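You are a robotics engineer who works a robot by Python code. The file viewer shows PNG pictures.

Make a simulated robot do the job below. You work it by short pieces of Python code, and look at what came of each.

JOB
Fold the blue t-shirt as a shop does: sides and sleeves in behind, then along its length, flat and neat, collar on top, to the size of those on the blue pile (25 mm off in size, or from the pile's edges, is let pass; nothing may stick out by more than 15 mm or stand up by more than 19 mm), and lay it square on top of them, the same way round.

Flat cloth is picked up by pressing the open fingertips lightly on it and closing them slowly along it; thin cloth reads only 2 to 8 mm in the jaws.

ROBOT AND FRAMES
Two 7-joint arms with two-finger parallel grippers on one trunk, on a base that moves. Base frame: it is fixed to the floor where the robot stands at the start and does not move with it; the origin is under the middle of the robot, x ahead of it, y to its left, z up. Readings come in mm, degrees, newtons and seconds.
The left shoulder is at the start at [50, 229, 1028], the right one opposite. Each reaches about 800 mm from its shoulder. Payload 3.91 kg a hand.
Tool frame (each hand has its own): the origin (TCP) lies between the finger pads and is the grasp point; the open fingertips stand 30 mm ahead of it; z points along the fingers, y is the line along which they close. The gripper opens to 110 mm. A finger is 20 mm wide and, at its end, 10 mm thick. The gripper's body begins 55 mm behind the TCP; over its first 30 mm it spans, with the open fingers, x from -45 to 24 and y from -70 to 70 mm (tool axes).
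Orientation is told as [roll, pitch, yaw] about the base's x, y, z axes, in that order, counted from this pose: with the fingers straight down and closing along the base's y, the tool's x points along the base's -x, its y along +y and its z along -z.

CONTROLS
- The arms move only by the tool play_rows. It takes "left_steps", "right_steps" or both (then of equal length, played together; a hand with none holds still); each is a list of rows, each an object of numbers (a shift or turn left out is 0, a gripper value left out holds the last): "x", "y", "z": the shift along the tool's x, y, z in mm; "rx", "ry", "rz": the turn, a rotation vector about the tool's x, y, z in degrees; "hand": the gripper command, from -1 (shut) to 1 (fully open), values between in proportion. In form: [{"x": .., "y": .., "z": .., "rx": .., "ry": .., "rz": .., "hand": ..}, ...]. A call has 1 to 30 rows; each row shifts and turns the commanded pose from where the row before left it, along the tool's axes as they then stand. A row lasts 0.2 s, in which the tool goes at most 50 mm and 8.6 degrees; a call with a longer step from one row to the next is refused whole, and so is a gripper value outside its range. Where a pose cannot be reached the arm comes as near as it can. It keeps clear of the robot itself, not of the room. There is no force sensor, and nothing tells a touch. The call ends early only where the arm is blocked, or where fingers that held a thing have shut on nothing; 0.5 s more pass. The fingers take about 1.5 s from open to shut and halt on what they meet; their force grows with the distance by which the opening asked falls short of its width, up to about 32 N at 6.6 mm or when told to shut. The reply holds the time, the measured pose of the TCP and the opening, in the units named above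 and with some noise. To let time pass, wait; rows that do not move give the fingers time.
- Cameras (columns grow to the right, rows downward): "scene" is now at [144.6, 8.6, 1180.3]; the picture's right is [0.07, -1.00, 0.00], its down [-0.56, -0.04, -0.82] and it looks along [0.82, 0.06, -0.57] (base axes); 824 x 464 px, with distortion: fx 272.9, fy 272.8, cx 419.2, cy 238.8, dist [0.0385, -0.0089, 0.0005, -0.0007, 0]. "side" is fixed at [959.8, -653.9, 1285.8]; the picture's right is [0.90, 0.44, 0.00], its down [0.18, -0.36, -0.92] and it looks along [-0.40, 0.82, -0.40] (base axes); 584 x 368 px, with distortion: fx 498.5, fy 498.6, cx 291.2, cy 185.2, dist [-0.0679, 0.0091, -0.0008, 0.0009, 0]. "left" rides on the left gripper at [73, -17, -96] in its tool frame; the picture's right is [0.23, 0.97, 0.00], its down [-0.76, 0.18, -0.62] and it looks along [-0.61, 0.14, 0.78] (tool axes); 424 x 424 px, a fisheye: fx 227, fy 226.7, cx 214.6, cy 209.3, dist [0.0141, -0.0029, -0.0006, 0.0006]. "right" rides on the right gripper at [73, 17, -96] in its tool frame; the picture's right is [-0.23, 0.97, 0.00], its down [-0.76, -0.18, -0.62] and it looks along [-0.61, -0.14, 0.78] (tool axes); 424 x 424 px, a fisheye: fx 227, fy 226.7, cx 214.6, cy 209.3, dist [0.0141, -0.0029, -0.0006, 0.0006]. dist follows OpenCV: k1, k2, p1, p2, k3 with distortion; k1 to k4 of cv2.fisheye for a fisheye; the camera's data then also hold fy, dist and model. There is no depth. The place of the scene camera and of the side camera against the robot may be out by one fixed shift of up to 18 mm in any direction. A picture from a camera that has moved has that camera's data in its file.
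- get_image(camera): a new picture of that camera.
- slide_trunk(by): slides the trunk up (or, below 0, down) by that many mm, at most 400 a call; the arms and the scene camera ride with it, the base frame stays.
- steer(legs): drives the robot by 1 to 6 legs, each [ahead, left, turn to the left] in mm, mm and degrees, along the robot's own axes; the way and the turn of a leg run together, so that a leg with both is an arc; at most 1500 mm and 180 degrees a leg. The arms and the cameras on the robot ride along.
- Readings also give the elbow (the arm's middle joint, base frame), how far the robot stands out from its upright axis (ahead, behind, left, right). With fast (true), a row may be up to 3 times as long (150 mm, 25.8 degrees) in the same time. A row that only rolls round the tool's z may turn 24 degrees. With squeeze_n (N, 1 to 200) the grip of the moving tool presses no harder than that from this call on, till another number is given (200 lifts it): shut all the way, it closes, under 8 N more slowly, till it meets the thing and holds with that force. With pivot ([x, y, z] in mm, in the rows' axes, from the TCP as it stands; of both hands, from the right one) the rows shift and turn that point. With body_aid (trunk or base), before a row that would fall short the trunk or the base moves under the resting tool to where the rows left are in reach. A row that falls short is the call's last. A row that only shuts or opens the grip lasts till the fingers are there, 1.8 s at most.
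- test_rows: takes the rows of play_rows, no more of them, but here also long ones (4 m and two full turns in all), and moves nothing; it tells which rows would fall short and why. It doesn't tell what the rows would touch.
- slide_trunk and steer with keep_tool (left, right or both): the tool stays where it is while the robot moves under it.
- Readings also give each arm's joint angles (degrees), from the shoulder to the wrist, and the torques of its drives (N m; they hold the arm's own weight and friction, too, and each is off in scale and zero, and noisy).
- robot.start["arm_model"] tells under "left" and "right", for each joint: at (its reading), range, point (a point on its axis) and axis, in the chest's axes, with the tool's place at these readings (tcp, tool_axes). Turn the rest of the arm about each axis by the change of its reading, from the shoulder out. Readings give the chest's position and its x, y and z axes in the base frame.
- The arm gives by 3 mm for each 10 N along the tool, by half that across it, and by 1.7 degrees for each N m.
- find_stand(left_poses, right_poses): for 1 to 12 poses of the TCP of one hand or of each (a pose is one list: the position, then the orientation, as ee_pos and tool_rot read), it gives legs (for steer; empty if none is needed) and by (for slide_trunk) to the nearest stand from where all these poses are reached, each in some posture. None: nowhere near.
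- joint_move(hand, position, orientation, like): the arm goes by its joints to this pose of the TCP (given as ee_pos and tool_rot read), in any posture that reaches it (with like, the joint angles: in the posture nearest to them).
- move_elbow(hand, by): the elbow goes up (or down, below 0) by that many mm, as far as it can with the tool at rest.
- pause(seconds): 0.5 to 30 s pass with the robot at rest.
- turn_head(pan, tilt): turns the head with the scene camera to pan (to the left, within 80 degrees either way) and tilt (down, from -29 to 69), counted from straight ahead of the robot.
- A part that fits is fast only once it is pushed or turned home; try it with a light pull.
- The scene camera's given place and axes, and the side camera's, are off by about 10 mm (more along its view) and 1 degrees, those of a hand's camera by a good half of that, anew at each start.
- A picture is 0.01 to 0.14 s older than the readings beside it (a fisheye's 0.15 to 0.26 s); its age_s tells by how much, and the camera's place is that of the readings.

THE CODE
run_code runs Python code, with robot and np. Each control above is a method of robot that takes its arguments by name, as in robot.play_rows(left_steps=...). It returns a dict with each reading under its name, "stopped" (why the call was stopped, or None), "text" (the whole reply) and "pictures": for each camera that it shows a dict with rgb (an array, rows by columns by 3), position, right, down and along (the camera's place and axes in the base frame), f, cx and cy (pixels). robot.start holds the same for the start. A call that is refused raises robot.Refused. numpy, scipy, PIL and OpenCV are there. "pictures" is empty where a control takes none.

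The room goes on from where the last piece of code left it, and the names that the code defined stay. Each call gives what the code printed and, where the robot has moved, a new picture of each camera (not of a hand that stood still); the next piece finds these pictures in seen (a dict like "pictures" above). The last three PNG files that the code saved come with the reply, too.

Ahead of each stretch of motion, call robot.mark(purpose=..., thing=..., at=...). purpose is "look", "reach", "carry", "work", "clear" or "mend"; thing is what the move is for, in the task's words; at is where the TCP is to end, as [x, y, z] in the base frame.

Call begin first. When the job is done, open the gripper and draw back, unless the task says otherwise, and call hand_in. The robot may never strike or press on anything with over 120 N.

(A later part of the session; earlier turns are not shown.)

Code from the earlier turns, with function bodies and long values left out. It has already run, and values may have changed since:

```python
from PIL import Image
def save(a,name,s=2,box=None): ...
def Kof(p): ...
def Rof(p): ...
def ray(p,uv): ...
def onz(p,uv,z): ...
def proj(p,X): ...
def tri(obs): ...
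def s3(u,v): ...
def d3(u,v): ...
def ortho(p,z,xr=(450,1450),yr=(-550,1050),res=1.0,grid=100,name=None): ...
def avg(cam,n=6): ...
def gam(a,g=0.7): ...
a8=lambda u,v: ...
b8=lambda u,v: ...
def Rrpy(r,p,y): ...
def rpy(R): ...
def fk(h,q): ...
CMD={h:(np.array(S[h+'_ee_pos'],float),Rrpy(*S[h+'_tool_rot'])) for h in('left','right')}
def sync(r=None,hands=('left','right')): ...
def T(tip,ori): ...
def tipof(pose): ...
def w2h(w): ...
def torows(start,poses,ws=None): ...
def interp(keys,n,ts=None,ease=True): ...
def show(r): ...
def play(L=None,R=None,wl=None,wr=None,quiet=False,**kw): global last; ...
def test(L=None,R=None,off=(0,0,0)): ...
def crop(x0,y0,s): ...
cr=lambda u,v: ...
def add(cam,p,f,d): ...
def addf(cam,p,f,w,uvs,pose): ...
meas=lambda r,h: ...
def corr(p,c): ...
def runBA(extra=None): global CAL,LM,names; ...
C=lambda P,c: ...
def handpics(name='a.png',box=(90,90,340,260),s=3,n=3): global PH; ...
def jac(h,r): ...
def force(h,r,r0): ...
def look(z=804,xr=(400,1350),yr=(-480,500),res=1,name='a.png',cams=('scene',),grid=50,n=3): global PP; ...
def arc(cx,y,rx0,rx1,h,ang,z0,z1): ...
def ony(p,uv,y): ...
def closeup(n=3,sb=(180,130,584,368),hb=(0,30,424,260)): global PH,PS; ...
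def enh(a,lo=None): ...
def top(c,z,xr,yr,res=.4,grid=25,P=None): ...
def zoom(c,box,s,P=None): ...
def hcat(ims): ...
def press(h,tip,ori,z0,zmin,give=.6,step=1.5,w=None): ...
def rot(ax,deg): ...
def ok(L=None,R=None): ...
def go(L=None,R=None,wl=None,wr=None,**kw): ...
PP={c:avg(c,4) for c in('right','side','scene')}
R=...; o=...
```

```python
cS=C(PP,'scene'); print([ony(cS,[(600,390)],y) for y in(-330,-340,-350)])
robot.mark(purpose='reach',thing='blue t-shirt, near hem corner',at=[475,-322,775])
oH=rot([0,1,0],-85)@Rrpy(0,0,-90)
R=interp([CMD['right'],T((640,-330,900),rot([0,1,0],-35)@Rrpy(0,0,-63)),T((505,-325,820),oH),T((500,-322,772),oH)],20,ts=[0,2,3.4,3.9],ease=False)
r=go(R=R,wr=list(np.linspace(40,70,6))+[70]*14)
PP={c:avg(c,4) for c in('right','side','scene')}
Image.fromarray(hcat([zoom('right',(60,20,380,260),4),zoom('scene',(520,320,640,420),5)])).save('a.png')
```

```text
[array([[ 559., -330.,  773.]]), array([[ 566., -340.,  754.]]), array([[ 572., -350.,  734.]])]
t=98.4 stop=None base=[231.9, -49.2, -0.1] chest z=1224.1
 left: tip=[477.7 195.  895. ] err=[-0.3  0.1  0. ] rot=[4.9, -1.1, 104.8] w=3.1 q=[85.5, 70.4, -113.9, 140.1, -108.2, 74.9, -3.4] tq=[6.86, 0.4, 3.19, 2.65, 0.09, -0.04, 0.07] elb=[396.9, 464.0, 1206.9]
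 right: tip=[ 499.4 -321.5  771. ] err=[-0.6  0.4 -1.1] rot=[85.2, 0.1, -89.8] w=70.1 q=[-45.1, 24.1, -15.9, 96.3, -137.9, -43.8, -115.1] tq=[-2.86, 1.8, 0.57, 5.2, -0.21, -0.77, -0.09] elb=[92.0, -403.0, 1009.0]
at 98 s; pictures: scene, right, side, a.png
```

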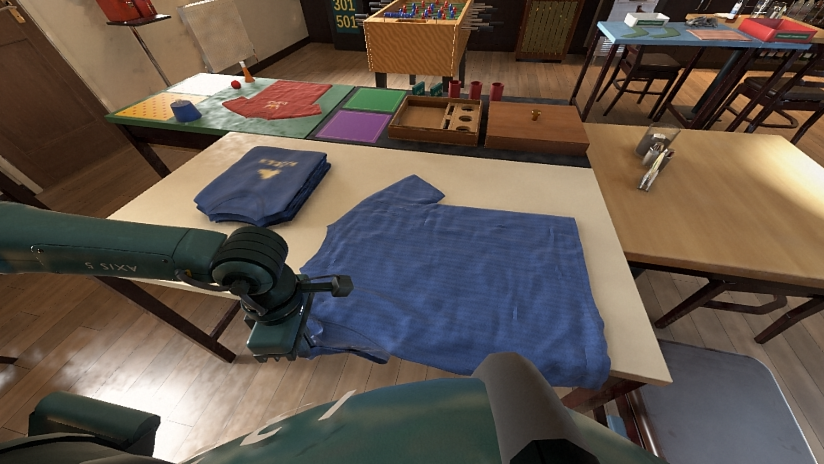

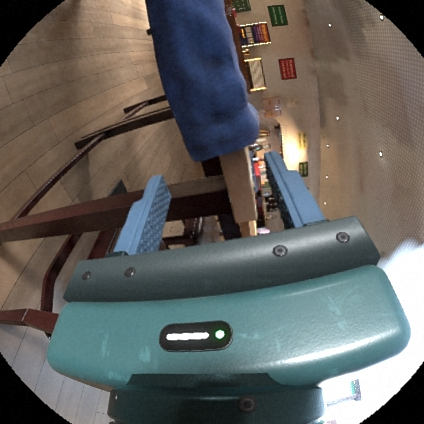

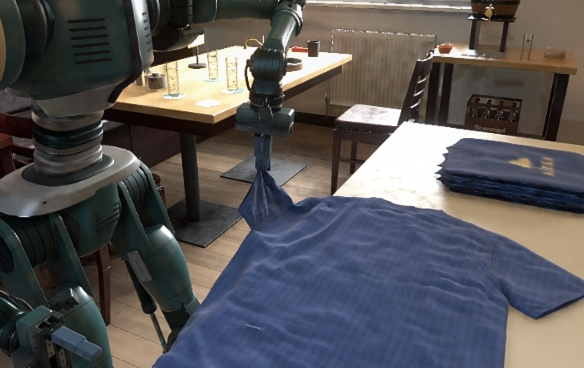

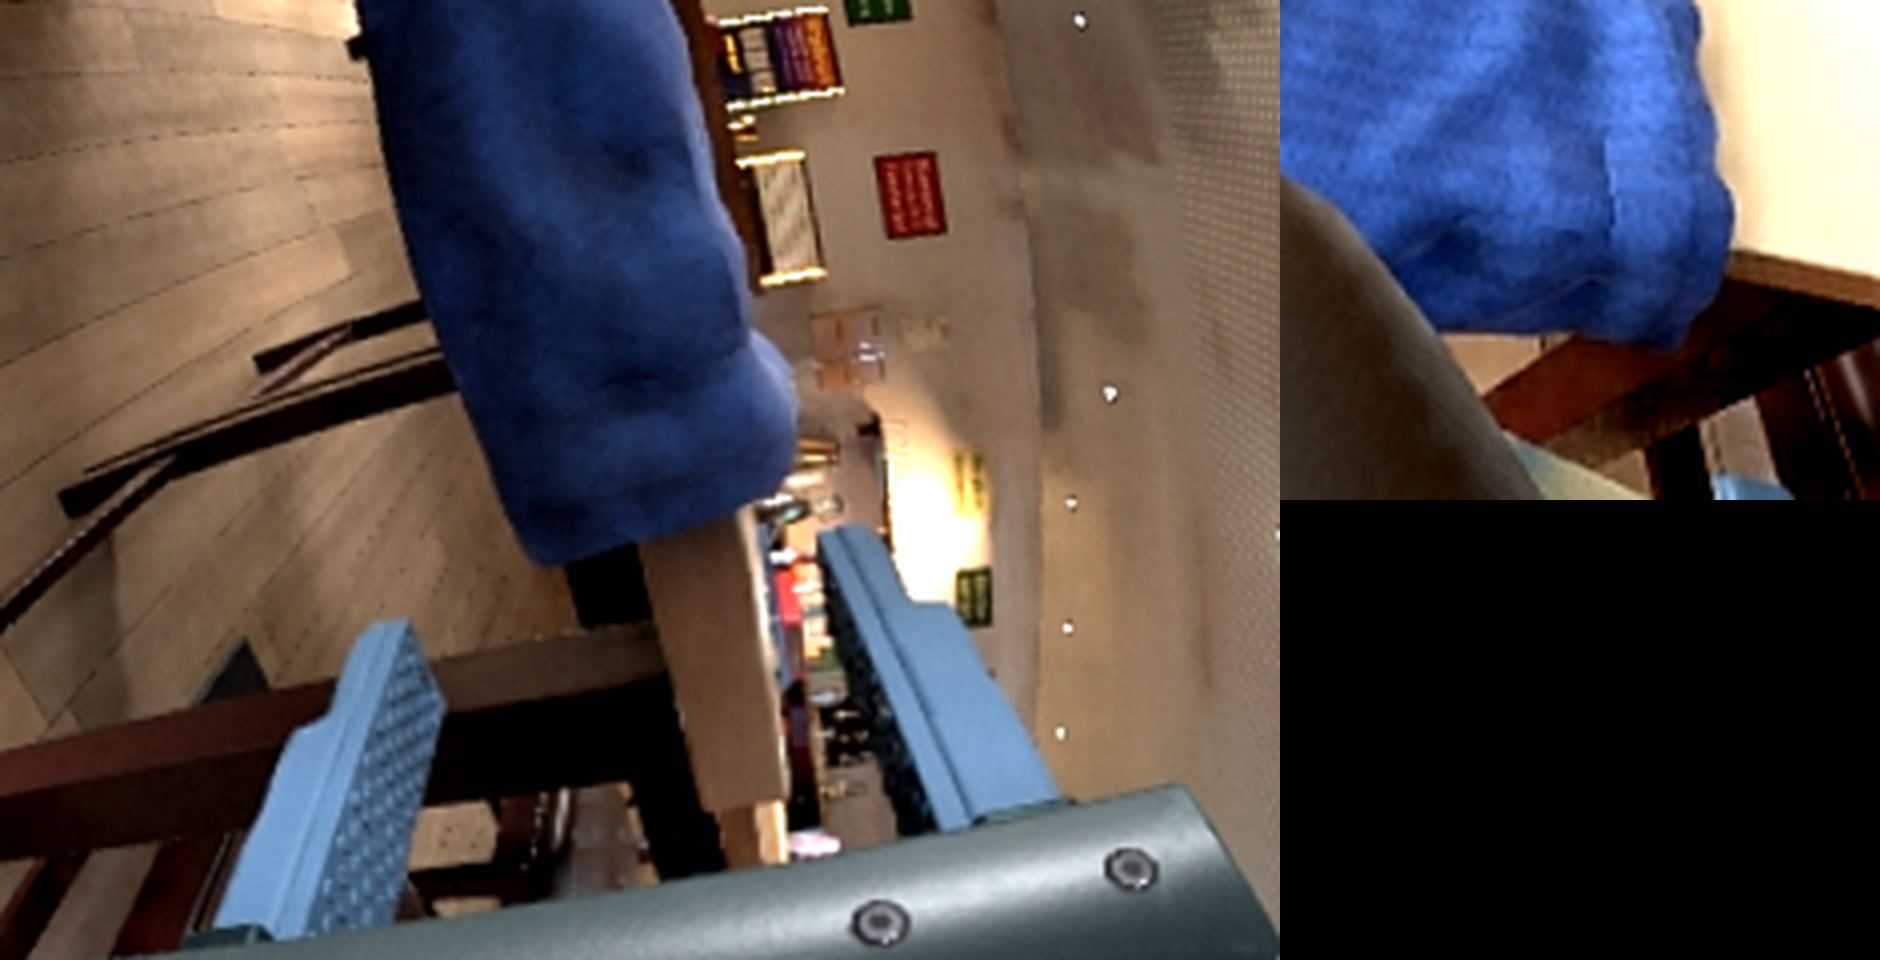

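```python
cS,cR=C(PP,'scene'),C(PP,'right'); z1=crop(60,20,4); z2=crop(520,320,5)
print('corner',tri([(cR,z1(540,563)),(cS,z2(398,347))]))
def epi(pa,uva,pb,uvbs):
    return [tri([(pa,uva),(pb,u)]) for u in uvbs]
# points on the hanging edge
edgeR=[z1(*u) for u in[(535,560),(510,515),(490,465),(470,410),(450,350),(425,290),(405,220),(385,140)]]
for u in [(340,340),(290,333),(200,330)]:
    c=[tri([(cS,z2(*u)),(cR,np.array(a)*(1-t)+np.array(b)*t)]) for a,b in zip(edgeR,edgeR[1:]) for t in np.linspace(0,1,6)]
    print(min(c,key=lambda x:x[1][0]))
print('bulge',ony(cR,[z1(795,410),z1(780,480)],-330))
def oY(t,yw): return rot([0,1,0],t)@Rrpy(0,0,yw)
R=interp([CMD['right'],T((580,-320,765),oH),T((535,-320,800),oY(-75,-90)),T((560,-320,860),oY(-45,-90)),T((625,-320,875),oY(0,-90)),T((670,-320,865),oY(25,-90))],30,ease=False)
print(ok(R=R))
```

```text
corner (array([ 571.2, -342.8,  742.1]), [1.5, 1.5])
(array([ 570. , -323.8,  738.4]), [0.6, 0.6])
(array([ 568.5, -305.7,  737.7]), [0.0, 0.0])
(array([ 561.6, -270.9,  738.4]), [0.6, 0.6])
bulge [[ 623. -330.  813.]
 [ 571. -330.  805.]]
NOT OK right hand would fall short: row 21, 22, 23, 24, 25, 26, 27, 28, 29, 30 (row 21: joint 3, 7 at its end (1 is at the shoulder); short by 8.0 mm and 4.0 degrees; another posture of the arm reaches the last pose; with body_aid the robot looks for a place from which the rows are in reach)
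False
at 98 s; pictures: scene, side
```

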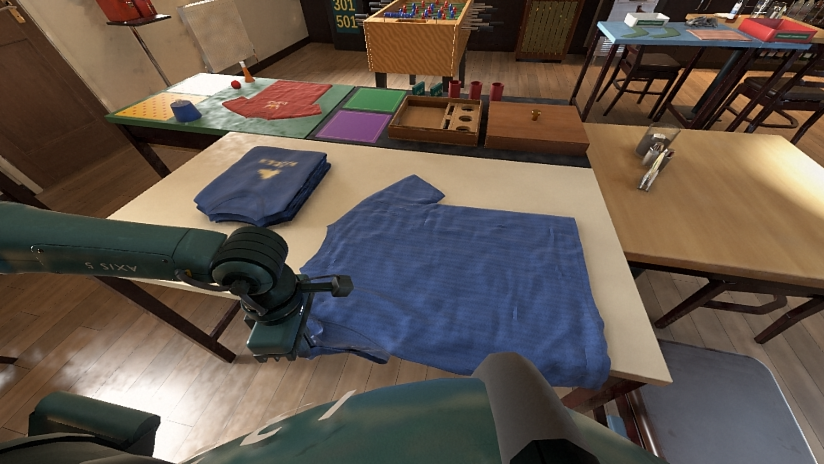

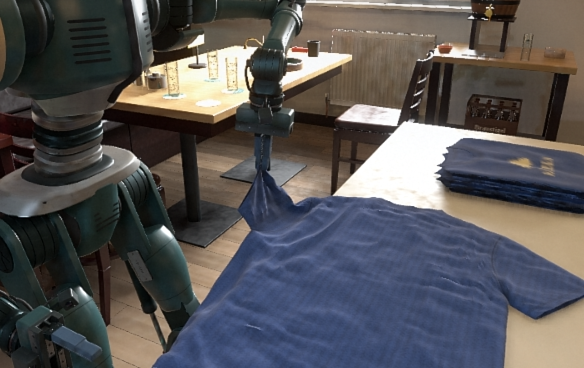

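```python
def ok2(L=None,R=None,off=(0,0,0)):
    args={}
    for h,ps in(('left',L),('right',R)):
        if ps is not None: args[h+'_steps']=torows(CMD[h],[(p-np.array(off),Q) for p,Q in ps])
    t=robot.test_rows(**args)['text']; return 'every row' in t,t
def oYr(t,yw,az): return rot([0,0,1],az)@oY(t,yw)
import itertools
for az,sched in itertools.product((0,12,25,-15),((-75,-45,0,25),(-80,-65,-30,10),(-60,-20,10,25))):
    R=interp([CMD['right'],T((545,-326,795),oH),T((545,-326,820),oYr(sched[0],-90,az*.5)),T((570,-326,860),oYr(sched[1],-90,az)),T((625,-326,875),oYr(sched[2],-90,az*.5)),T((670,-326,865),oY(sched[3],-90))],30,ts=[0,.6,1.3,2.3,3.5,4.5],ease=False)
    g,t=ok2(R=R); print(az,sched,g,t[28:130] if not g else '')
```

```text
0 (-75, -45, 0, 25) False  row 19, 20, 21, 22, 23, 24, 25, 26, 27, 28, 29, 30 (row 19: joint 3, 7 at its end (1 is at the should
0 (-80, -65, -30, 10) False  row 24, 25, 26, 27, 28, 29, 30 (row 24: joint 3, 7 at its end (1 is at the shoulder); short by 5.0 mm
0 (-60, -20, 10, 25) False  row 15, 16, 17, 18, 19, 20, 21, 22, 23, 24, 25, 26, 27, 28, 29, 30 (row 15: joint 3, 7 at its end (1 
12 (-75, -45, 0, 25) True 
12 (-80, -65, -30, 10) True 
12 (-60, -20, 10, 25) True 
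25 (-75, -45, 0, 25) True 
25 (-80, -65, -30, 10) True 
25 (-60, -20, 10, 25) True 
-15 (-75, -45, 0, 25) False  row 21, 22, 23, 24, 25, 26, 27, 28, 29, 30 (row 21: joint 3, 7 at its end (1 is at the shoulder); sho
-15 (-80, -65, -30, 10) False  row 25, 26, 27, 28, 29, 30 (row 25: joint 3, 7 at its end (1 is at the shoulder); short by 5.0 mm and
-15 (-60, -20, 10, 25) False  row 18, 19, 20, 21, 22, 23, 24, 25, 26, 27, 28, 29, 30 (row 18: joint 3, 7 at its end (1 is at the sh
at 98 s; pictures: scene, side
```

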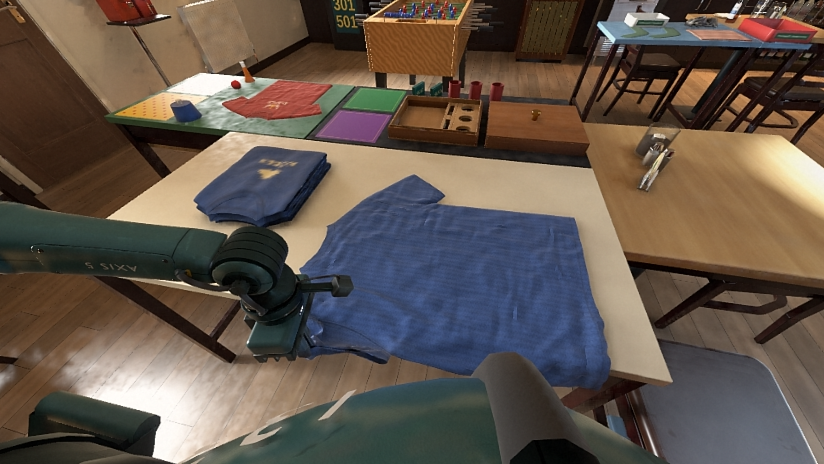

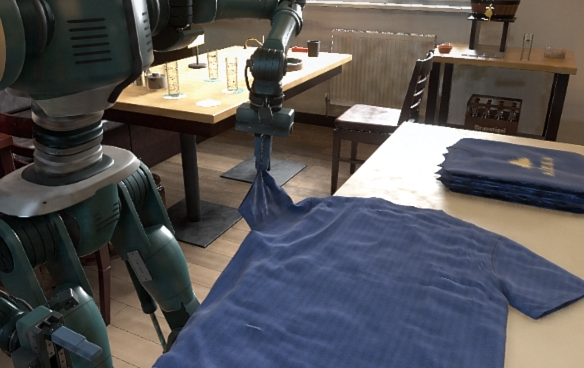

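```python
robot.mark(purpose='reach',thing='blue t-shirt, near hem corner',at=[520,-326,800])
oH=oY(-90,-90)
def plate(x,z,w,y=-326): return T((x,y,z+w/2),oH)
R=interp([CMD['right'],plate(545,728,100),plate(600,730,100)],7); wr=[85,100,100,100,100,100,100]
seq=[(596,737,100),(588,743,100),(578,749,100),(569,756,96),(561,764,88)]
R+=[plate(*s) for s in seq]; wr+=[s[2] for s in seq]
r=go(R=R,wr=wr)
PP={c:avg(c,4) for c in('right','scene')}
Image.fromarray(hcat([zoom('right',(80,40,340,260),4),zoom('scene',(520,320,640,420),6)])).save('a.png')
```

```text
t=101.1 stop=None base=[231.9, -49.2, -0.1] chest z=1224.1
 left: tip=[477.7 195.  895. ] err=[-0.3  0.1  0. ] rot=[4.9, -1.1, 104.8] w=3.1 q=[85.5, 70.4, -113.9, 140.1, -108.2, 74.9, -3.4] tq=[7.05, 0.82, 3.24, 2.71, 0.07, -0.02, 0.08] elb=[396.9, 464.0, 1206.9]
 right: tip=[ 560.6 -326.3  808.3] err=[-0.4 -0.4  0.4] rot=[89.9, 0.1, -89.8] w=87.7 q=[-39.3, 24.3, -13.5, 100.0, -135.6, -38.5, -116.9] tq=[-1.69, 2.96, 0.98, 5.21, -0.28, -0.91, -0.06] elb=[116.0, -405.2, 992.0]
at 101 s; pictures: scene, right, side, a.png
```

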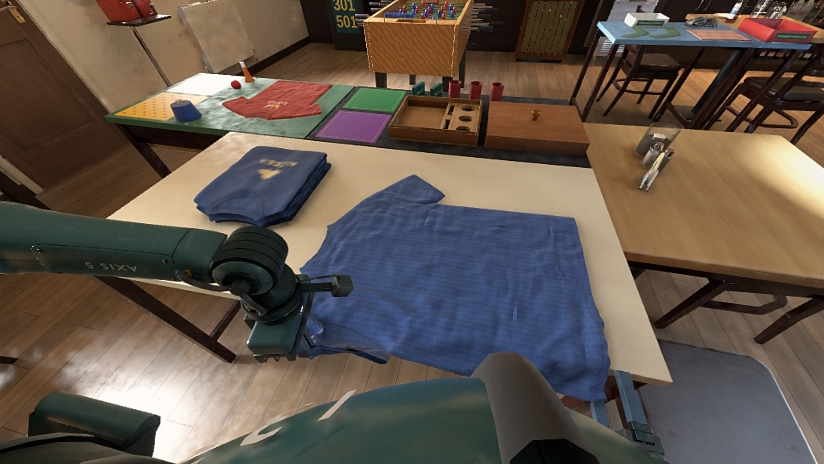

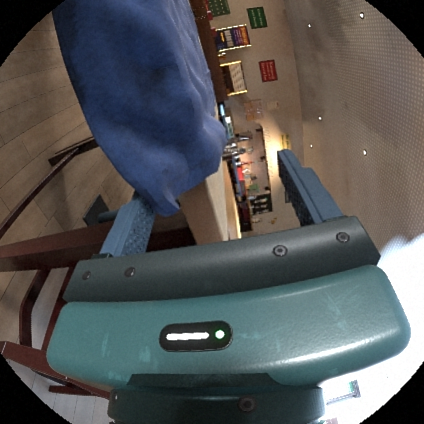

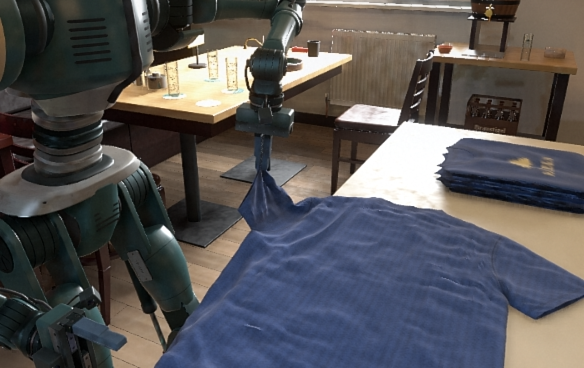

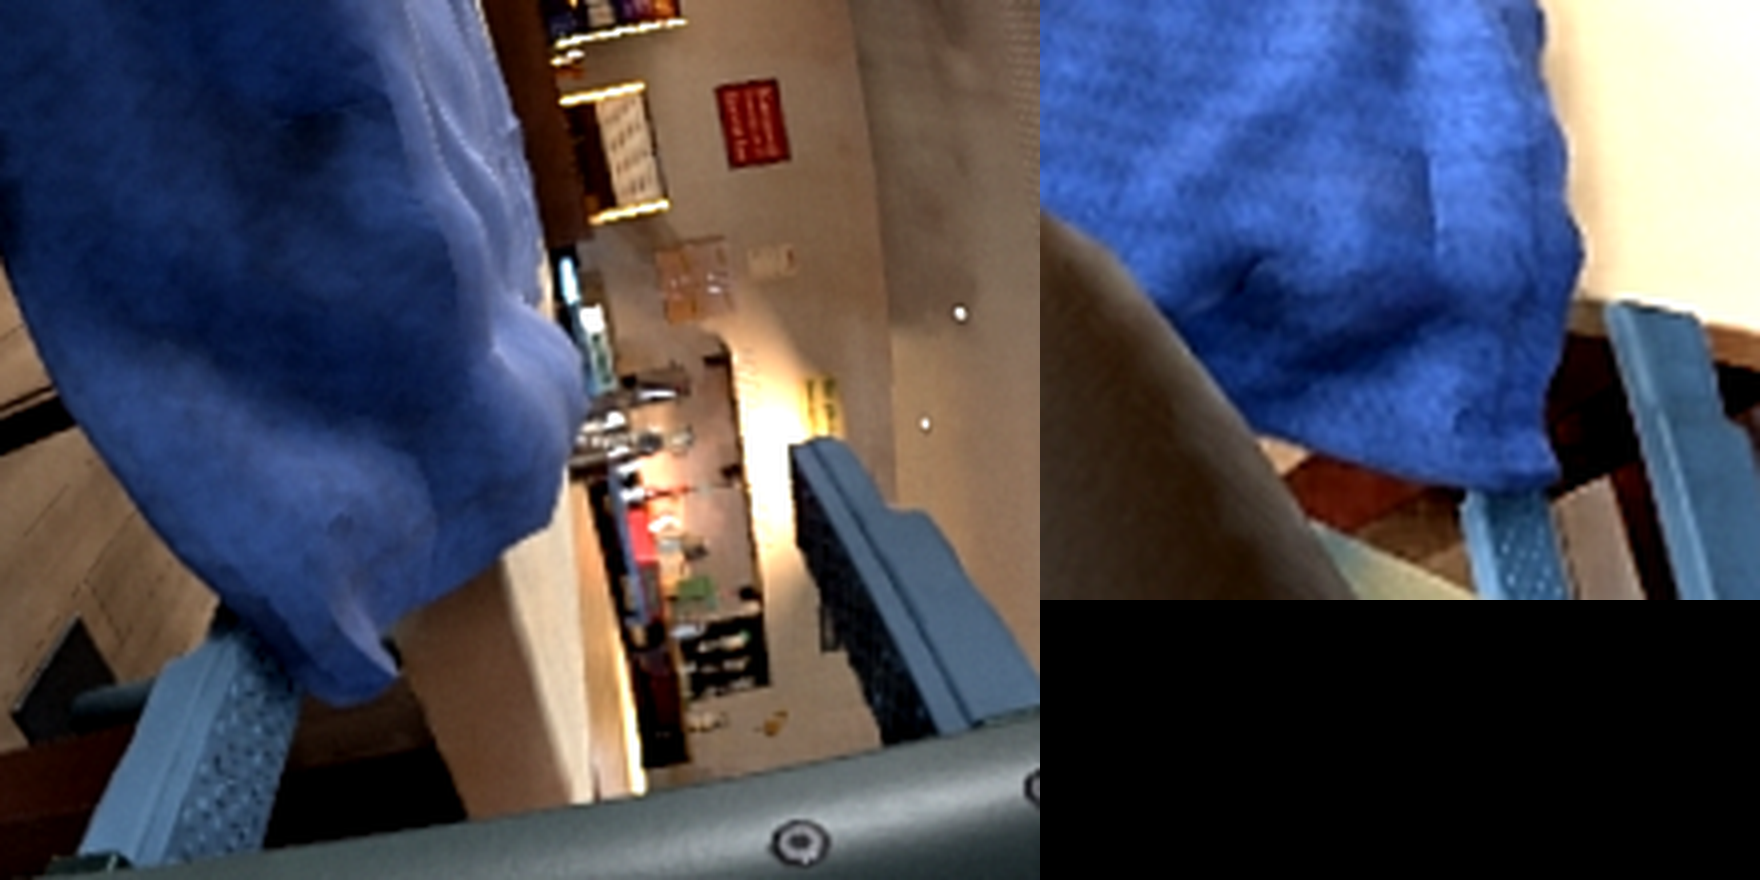

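```python
cS=C(PP,'scene'); print(onz(cS,[crop(520,320,6)(470,487),crop(520,320,6)(515,470)],766))
seq=[(557,770,74),(554,775,60),(552,779,46),(550,782,32),(549,784,20)]
R=[plate(*s) for s in seq]; wr=[s[2] for s in seq]
R+=[plate(549,786,4),plate(549,786,4)]; wr+=[0,0]
r=go(R=R,wr=wr)
PP={c:avg(c,4) for c in('right','scene')}
Image.fromarray(hcat([zoom('right',(80,40,340,260),4),zoom('scene',(520,320,660,440),6)])).save('a.png')
```

```text
[[ 540.82088178 -325.33250028  766.        ]
 [ 548.86182174 -339.99932266  766.        ]]
t=102.7 stop=None base=[231.9, -49.2, -0.1] chest z=1224.1
 left: tip=[477.7 195.  895. ] err=[-0.3  0.1  0. ] rot=[4.9, -1.1, 104.8] w=3.1 q=[85.5, 70.4, -113.9, 140.1, -108.2, 74.9, -3.4] tq=[6.95, 0.77, 3.26, 2.67, 0.09, -0.03, 0.07] elb=[396.9, 464.0, 1206.9]
 right: tip=[ 548.1 -326.   787.3] err=[-0.9 -0.1 -0.6] rot=[89.9, 0.0, -89.8] w=2.5 q=[-38.3, 24.5, -15.8, 95.0, -137.3, -43.0, -114.7] tq=[-1.13, 2.24, 0.7, 5.06, -0.24, -0.9, -0.04] elb=[119.1, -404.9, 988.9]
at 103 s; pictures: scene, right, side, a.png
```

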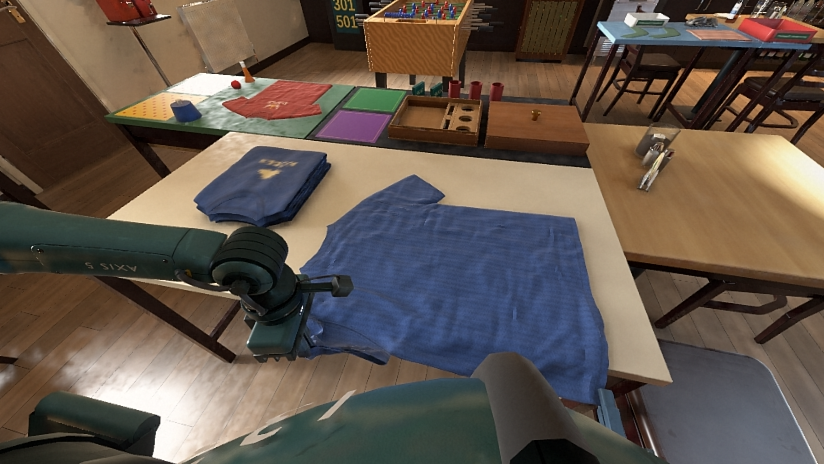

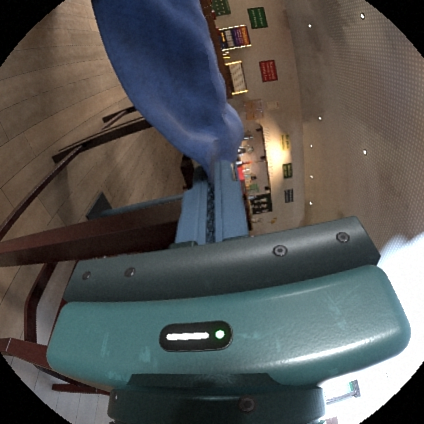

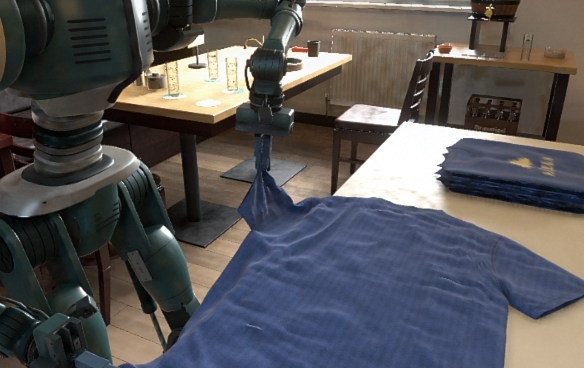

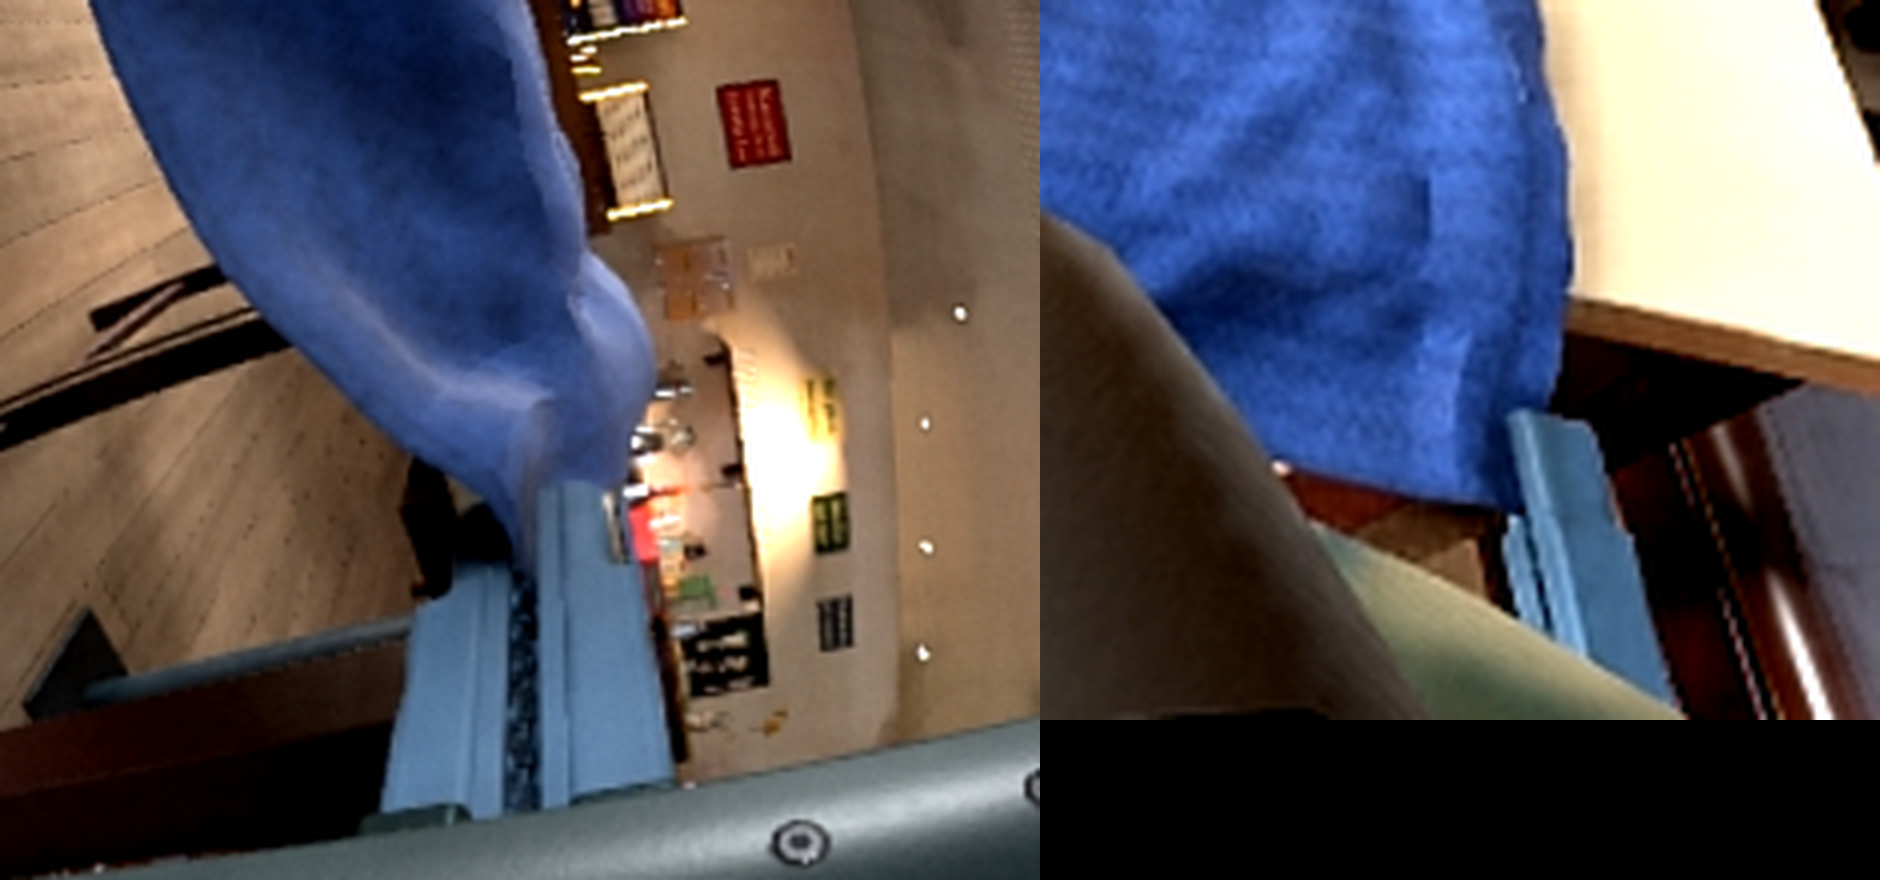

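```python
robot.mark(purpose='work',thing='blue t-shirt, fold near side and sleeve in',at=[830,172,850])
n=24; ts=[0,.8,1.8,3.2,4.2]
R=interp([CMD['right'],T((540,-326,814),oYr(-78,-90,8)),T((560,-326,846),oYr(-52,-90,16)),T((618,-326,867),oYr(-10,-90,8)),T((655,-326,862),oY(18,-90))],n,ts=ts,ease=False)
L=interp([CMD['left'],T((478,186,905),oY(5,105)),T((520,176,928),oY(8,100)),T((620,172,943),oY(15,85)),T((690,172,930),oY(22,72))],n,ts=ts,ease=False)
r=go(L,R)
PP={c:avg(c,4) for c in('left','right','side','scene')}
Image.fromarray(top('scene',805,(500,1200),(-400,420),.8,50)).save('c.png')
```

```text
t=108.1 stop=None base=[231.9, -49.2, -0.1] chest z=1225.0
 left: tip=[689.7 171.7 930.5] err=[-0.3 -0.4  0.5] rot=[21.0, 6.5, 73.1] w=3.1 q=[87.6, 36.1, -103.0, 77.0, -74.6, 92.5, -68.9] tq=[14.91, 0.92, 4.44, 0.14, 0.32, 0.13, 0.01] elb=[539.1, 344.9, 1209.0]
 right: tip=[ 654.8 -326.   861.8] err=[-0.2 -0.1 -0.2] rot=[-18.0, 0.2, -90.1] w=2.5 q=[38.7, 36.5, -38.4, 86.6, -120.7, 115.0, -58.8] tq=[11.08, 3.94, 4.32, 3.99, 0.16, 0.18, -0.15] elb=[453.0, -455.0, 1034.8]
at 108 s; pictures: scene, right, left, side, c.png
```

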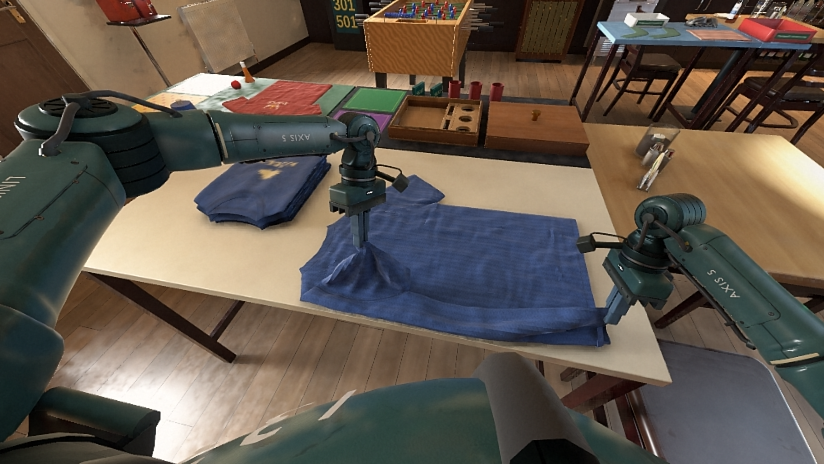

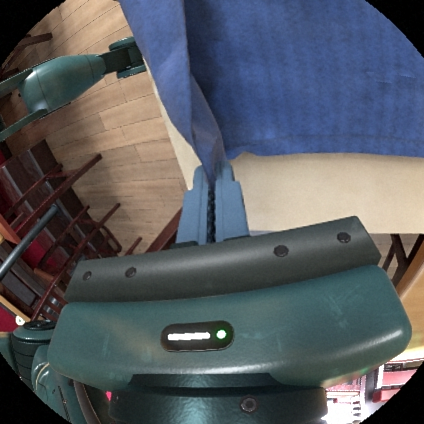

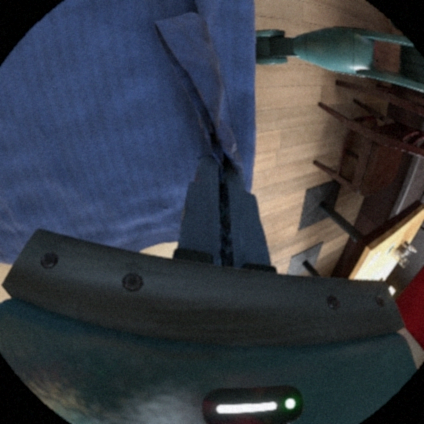

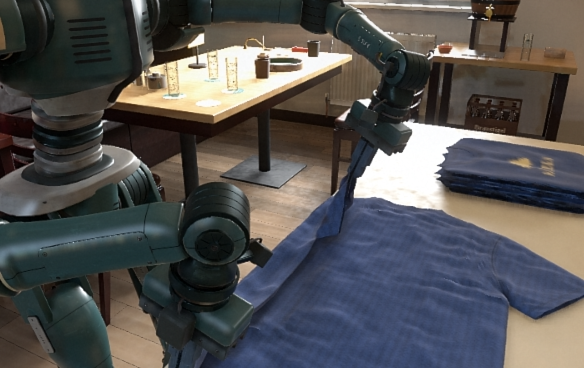

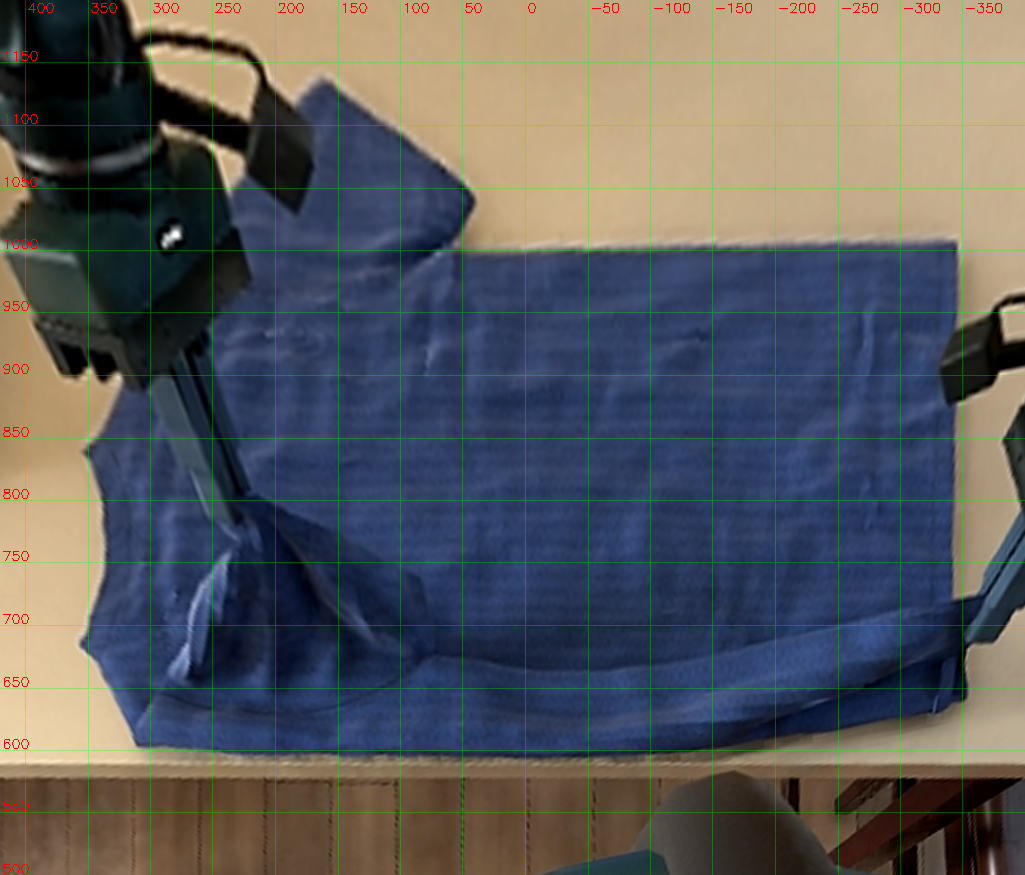

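```python
r=robot.move_elbow(hand='right',by=170); last=r
r=robot.steer(legs=[[205,-25,0]],keep_tool='both'); last=r; show(r); print(r['text'][-60:]); sync()
n=12
for tl in (50,45,40):
    L=interp([CMD['left'],T((755,172,895),rot([.3,.95,0],38)@Rrpy(0,0,64)),T((800,172,845),rot([.35,.94,0],tl)@Rrpy(0,0,57))],n)
    R=interp([CMD['right'],T((684,-326,850),oY(38,-90)),T((700,-326,832),oY(55,-90))],n)
    if ok(L,R): break
print(tl)
```

```text
t=115.9 stop=None base=[430.8, -77.5, 0.4] chest z=1225.0
 left: tip=[690.7 173.6 930.3] err=[0.8 1.5 0.3] rot=[21.3, 6.5, 73.4] w=3.1 q=[88.9, 64.2, -108.5, 127.7, -82.6, 85.2, -46.5] tq=[9.36, 0.63, 3.91, 1.81, 0.49, 0.17, 0.04] elb=[632.8, 426.0, 1216.0]
 right: tip=[ 656.8 -324.7  861.4] err=[ 1.7  1.3 -0.6] rot=[-17.9, 0.0, -89.8] w=2.5 q=[86.4, 65.2, -122.9, 132.2, -99.1, 71.3, -23.1] tq=[7.24, -0.24, 3.48, 2.71, 0.4, 0.13, -0.14] elb=[633.2, -577.0, 1205.1]
0001], [-0.0001, -0.0001, 1.0]]
head pan, tilt: [12.0, 47.9]
50
at 116 s; pictures: scene, side
```

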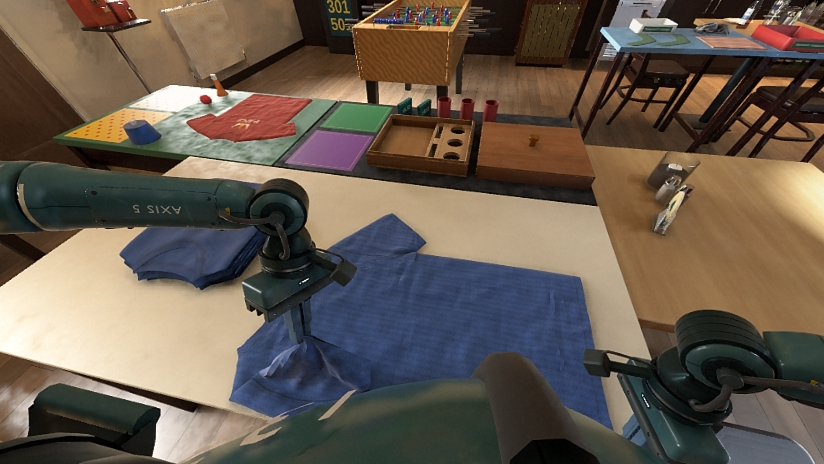

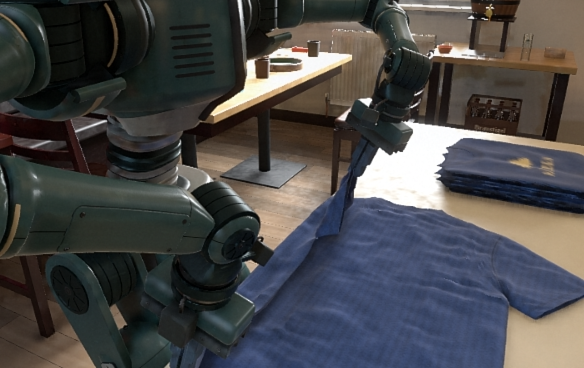

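```python
r=go(L,R)
PP={c:avg(c,4) for c in('left','right','side','scene')}
Image.fromarray(top('scene',806,(560,1200),(-400,420),.8,50)).save('a.png')
Image.fromarray(top('side',808,(560,900),(-400,420),.6,25)).save('b.png')
Image.fromarray(hcat([top('left',808,(560,900),(-100,400),.6,25),top('right',808,(560,900),(-380,-50),.6,25)])).save('c.png')
```

```text
t=118.7 stop=None base=[430.9, -77.5, 0.4] chest z=1225.0
 left: tip=[799.7 171.7 845.4] err=[-0.3 -0.3  0.5] rot=[49.0, 9.7, 61.3] w=3.1 q=[75.0, 26.0, -111.8, 66.7, -74.0, 105.4, -82.3] tq=[14.95, 1.12, 3.36, 0.65, 0.21, 0.53, 0.04] elb=[757.0, 275.1, 1143.9]
 right: tip=[ 699.8 -325.8  832.3] err=[-0.3  0.2  0.4] rot=[-54.8, 0.0, -90.0] w=2.5 q=[74.3, 41.5, -118.2, 85.5, -61.6, 92.0, -52.4] tq=[11.21, 0.51, 3.6, 1.18, 0.48, 0.56, -0.15] elb=[720.0, -494.8, 1149.8]
at 119 s; pictures: scene, right, left, side, a.png, b.png, c.png
```

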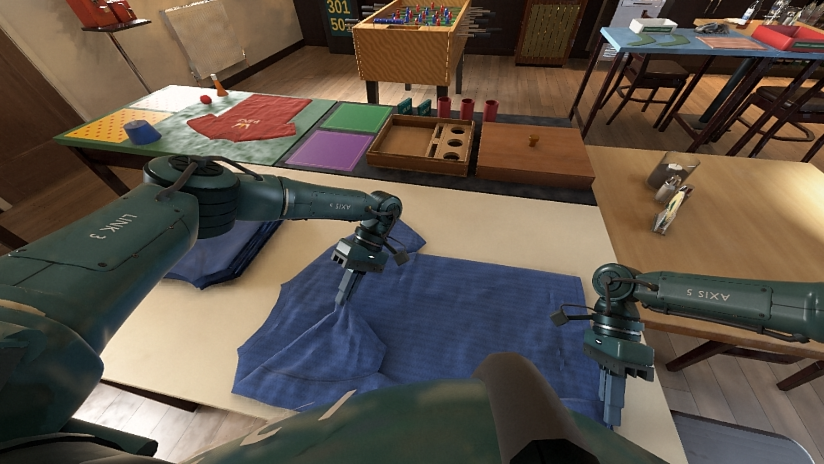

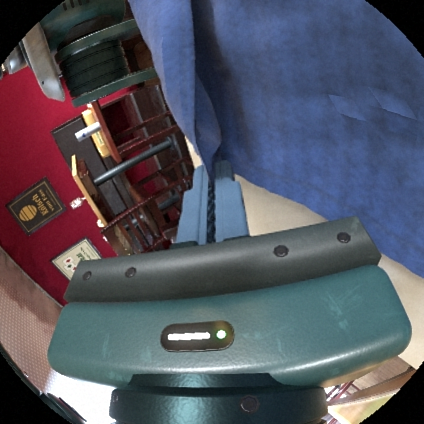

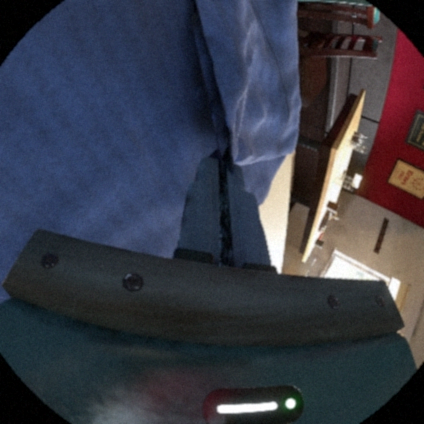

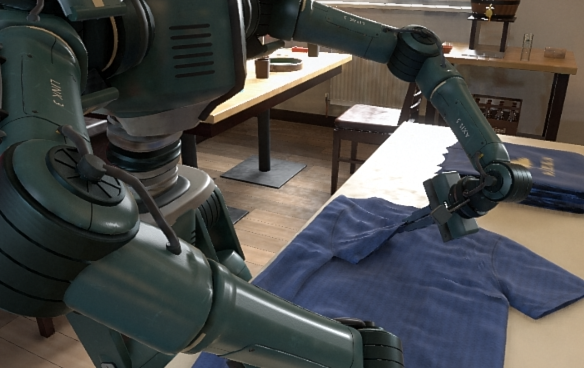

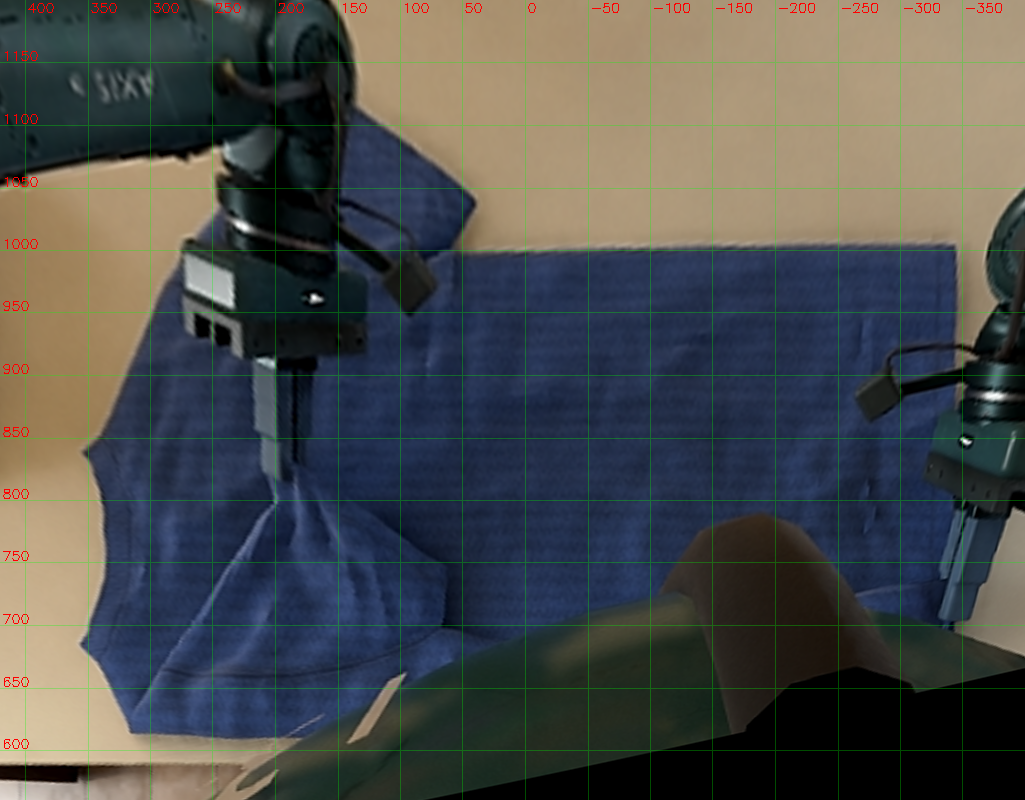

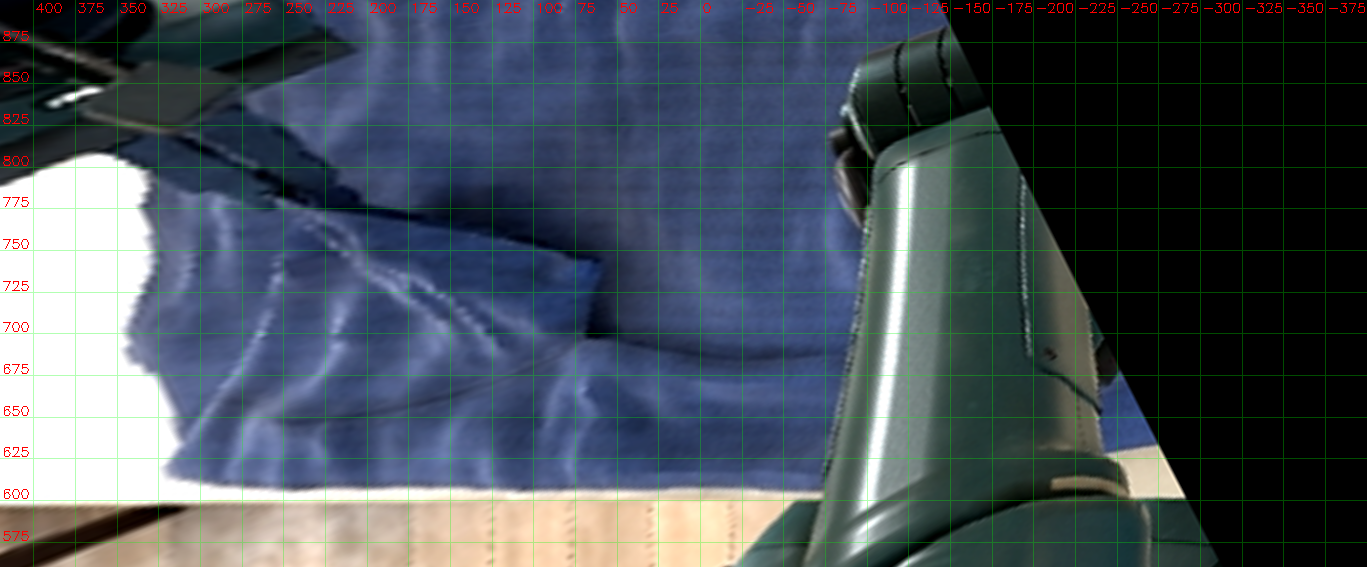

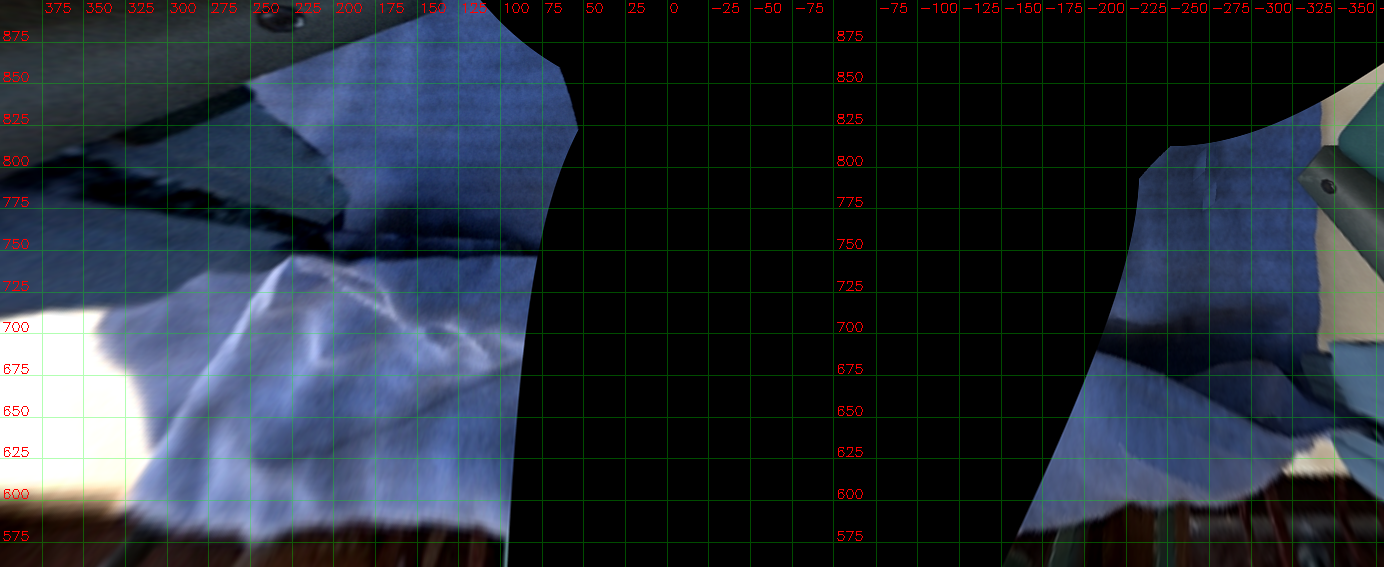

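```python
oF=CMD['left'][1]
L=interp([CMD['left'],T((824,186,830),oF)],5)
R=interp([CMD['right'],T((700,-330,826),oY(55,-90))],5)
r=go(L,R)
PP={c:avg(c,4) for c in('left','right','side','scene')}
Image.fromarray(top('scene',806,(560,1050),(-400,420),.8,50)).save('a.png')
Image.fromarray(top('side',806,(560,900),(-400,420),.6,25)).save('b.png')
```

```text
t=120.0 stop=None base=[430.9, -77.6, 0.4] chest z=1225.0
 left: tip=[823.9 185.4 829.9] err=[-0.1 -0.5  0. ] rot=[49.0, 9.7, 61.4] w=3.1 q=[73.0, 22.2, -112.2, 55.3, -75.6, 106.1, -89.9] tq=[15.56, 0.79, 3.02, 0.43, 0.11, 0.61, 0.05] elb=[761.0, 256.1, 1132.2]
 right: tip=[ 699.7 -329.8  826.1] err=[-0.4  0.2  0.2] rot=[-54.8, 0.0, -90.1] w=2.5 q=[73.6, 41.5, -118.3, 84.5, -62.0, 91.8, -53.3] tq=[11.26, 1.53, 3.62, 1.62, 0.49, 0.6, -0.13] elb=[719.9, -493.9, 1147.0]
at 120 s; pictures: scene, right, left, side, a.png, b.png
```

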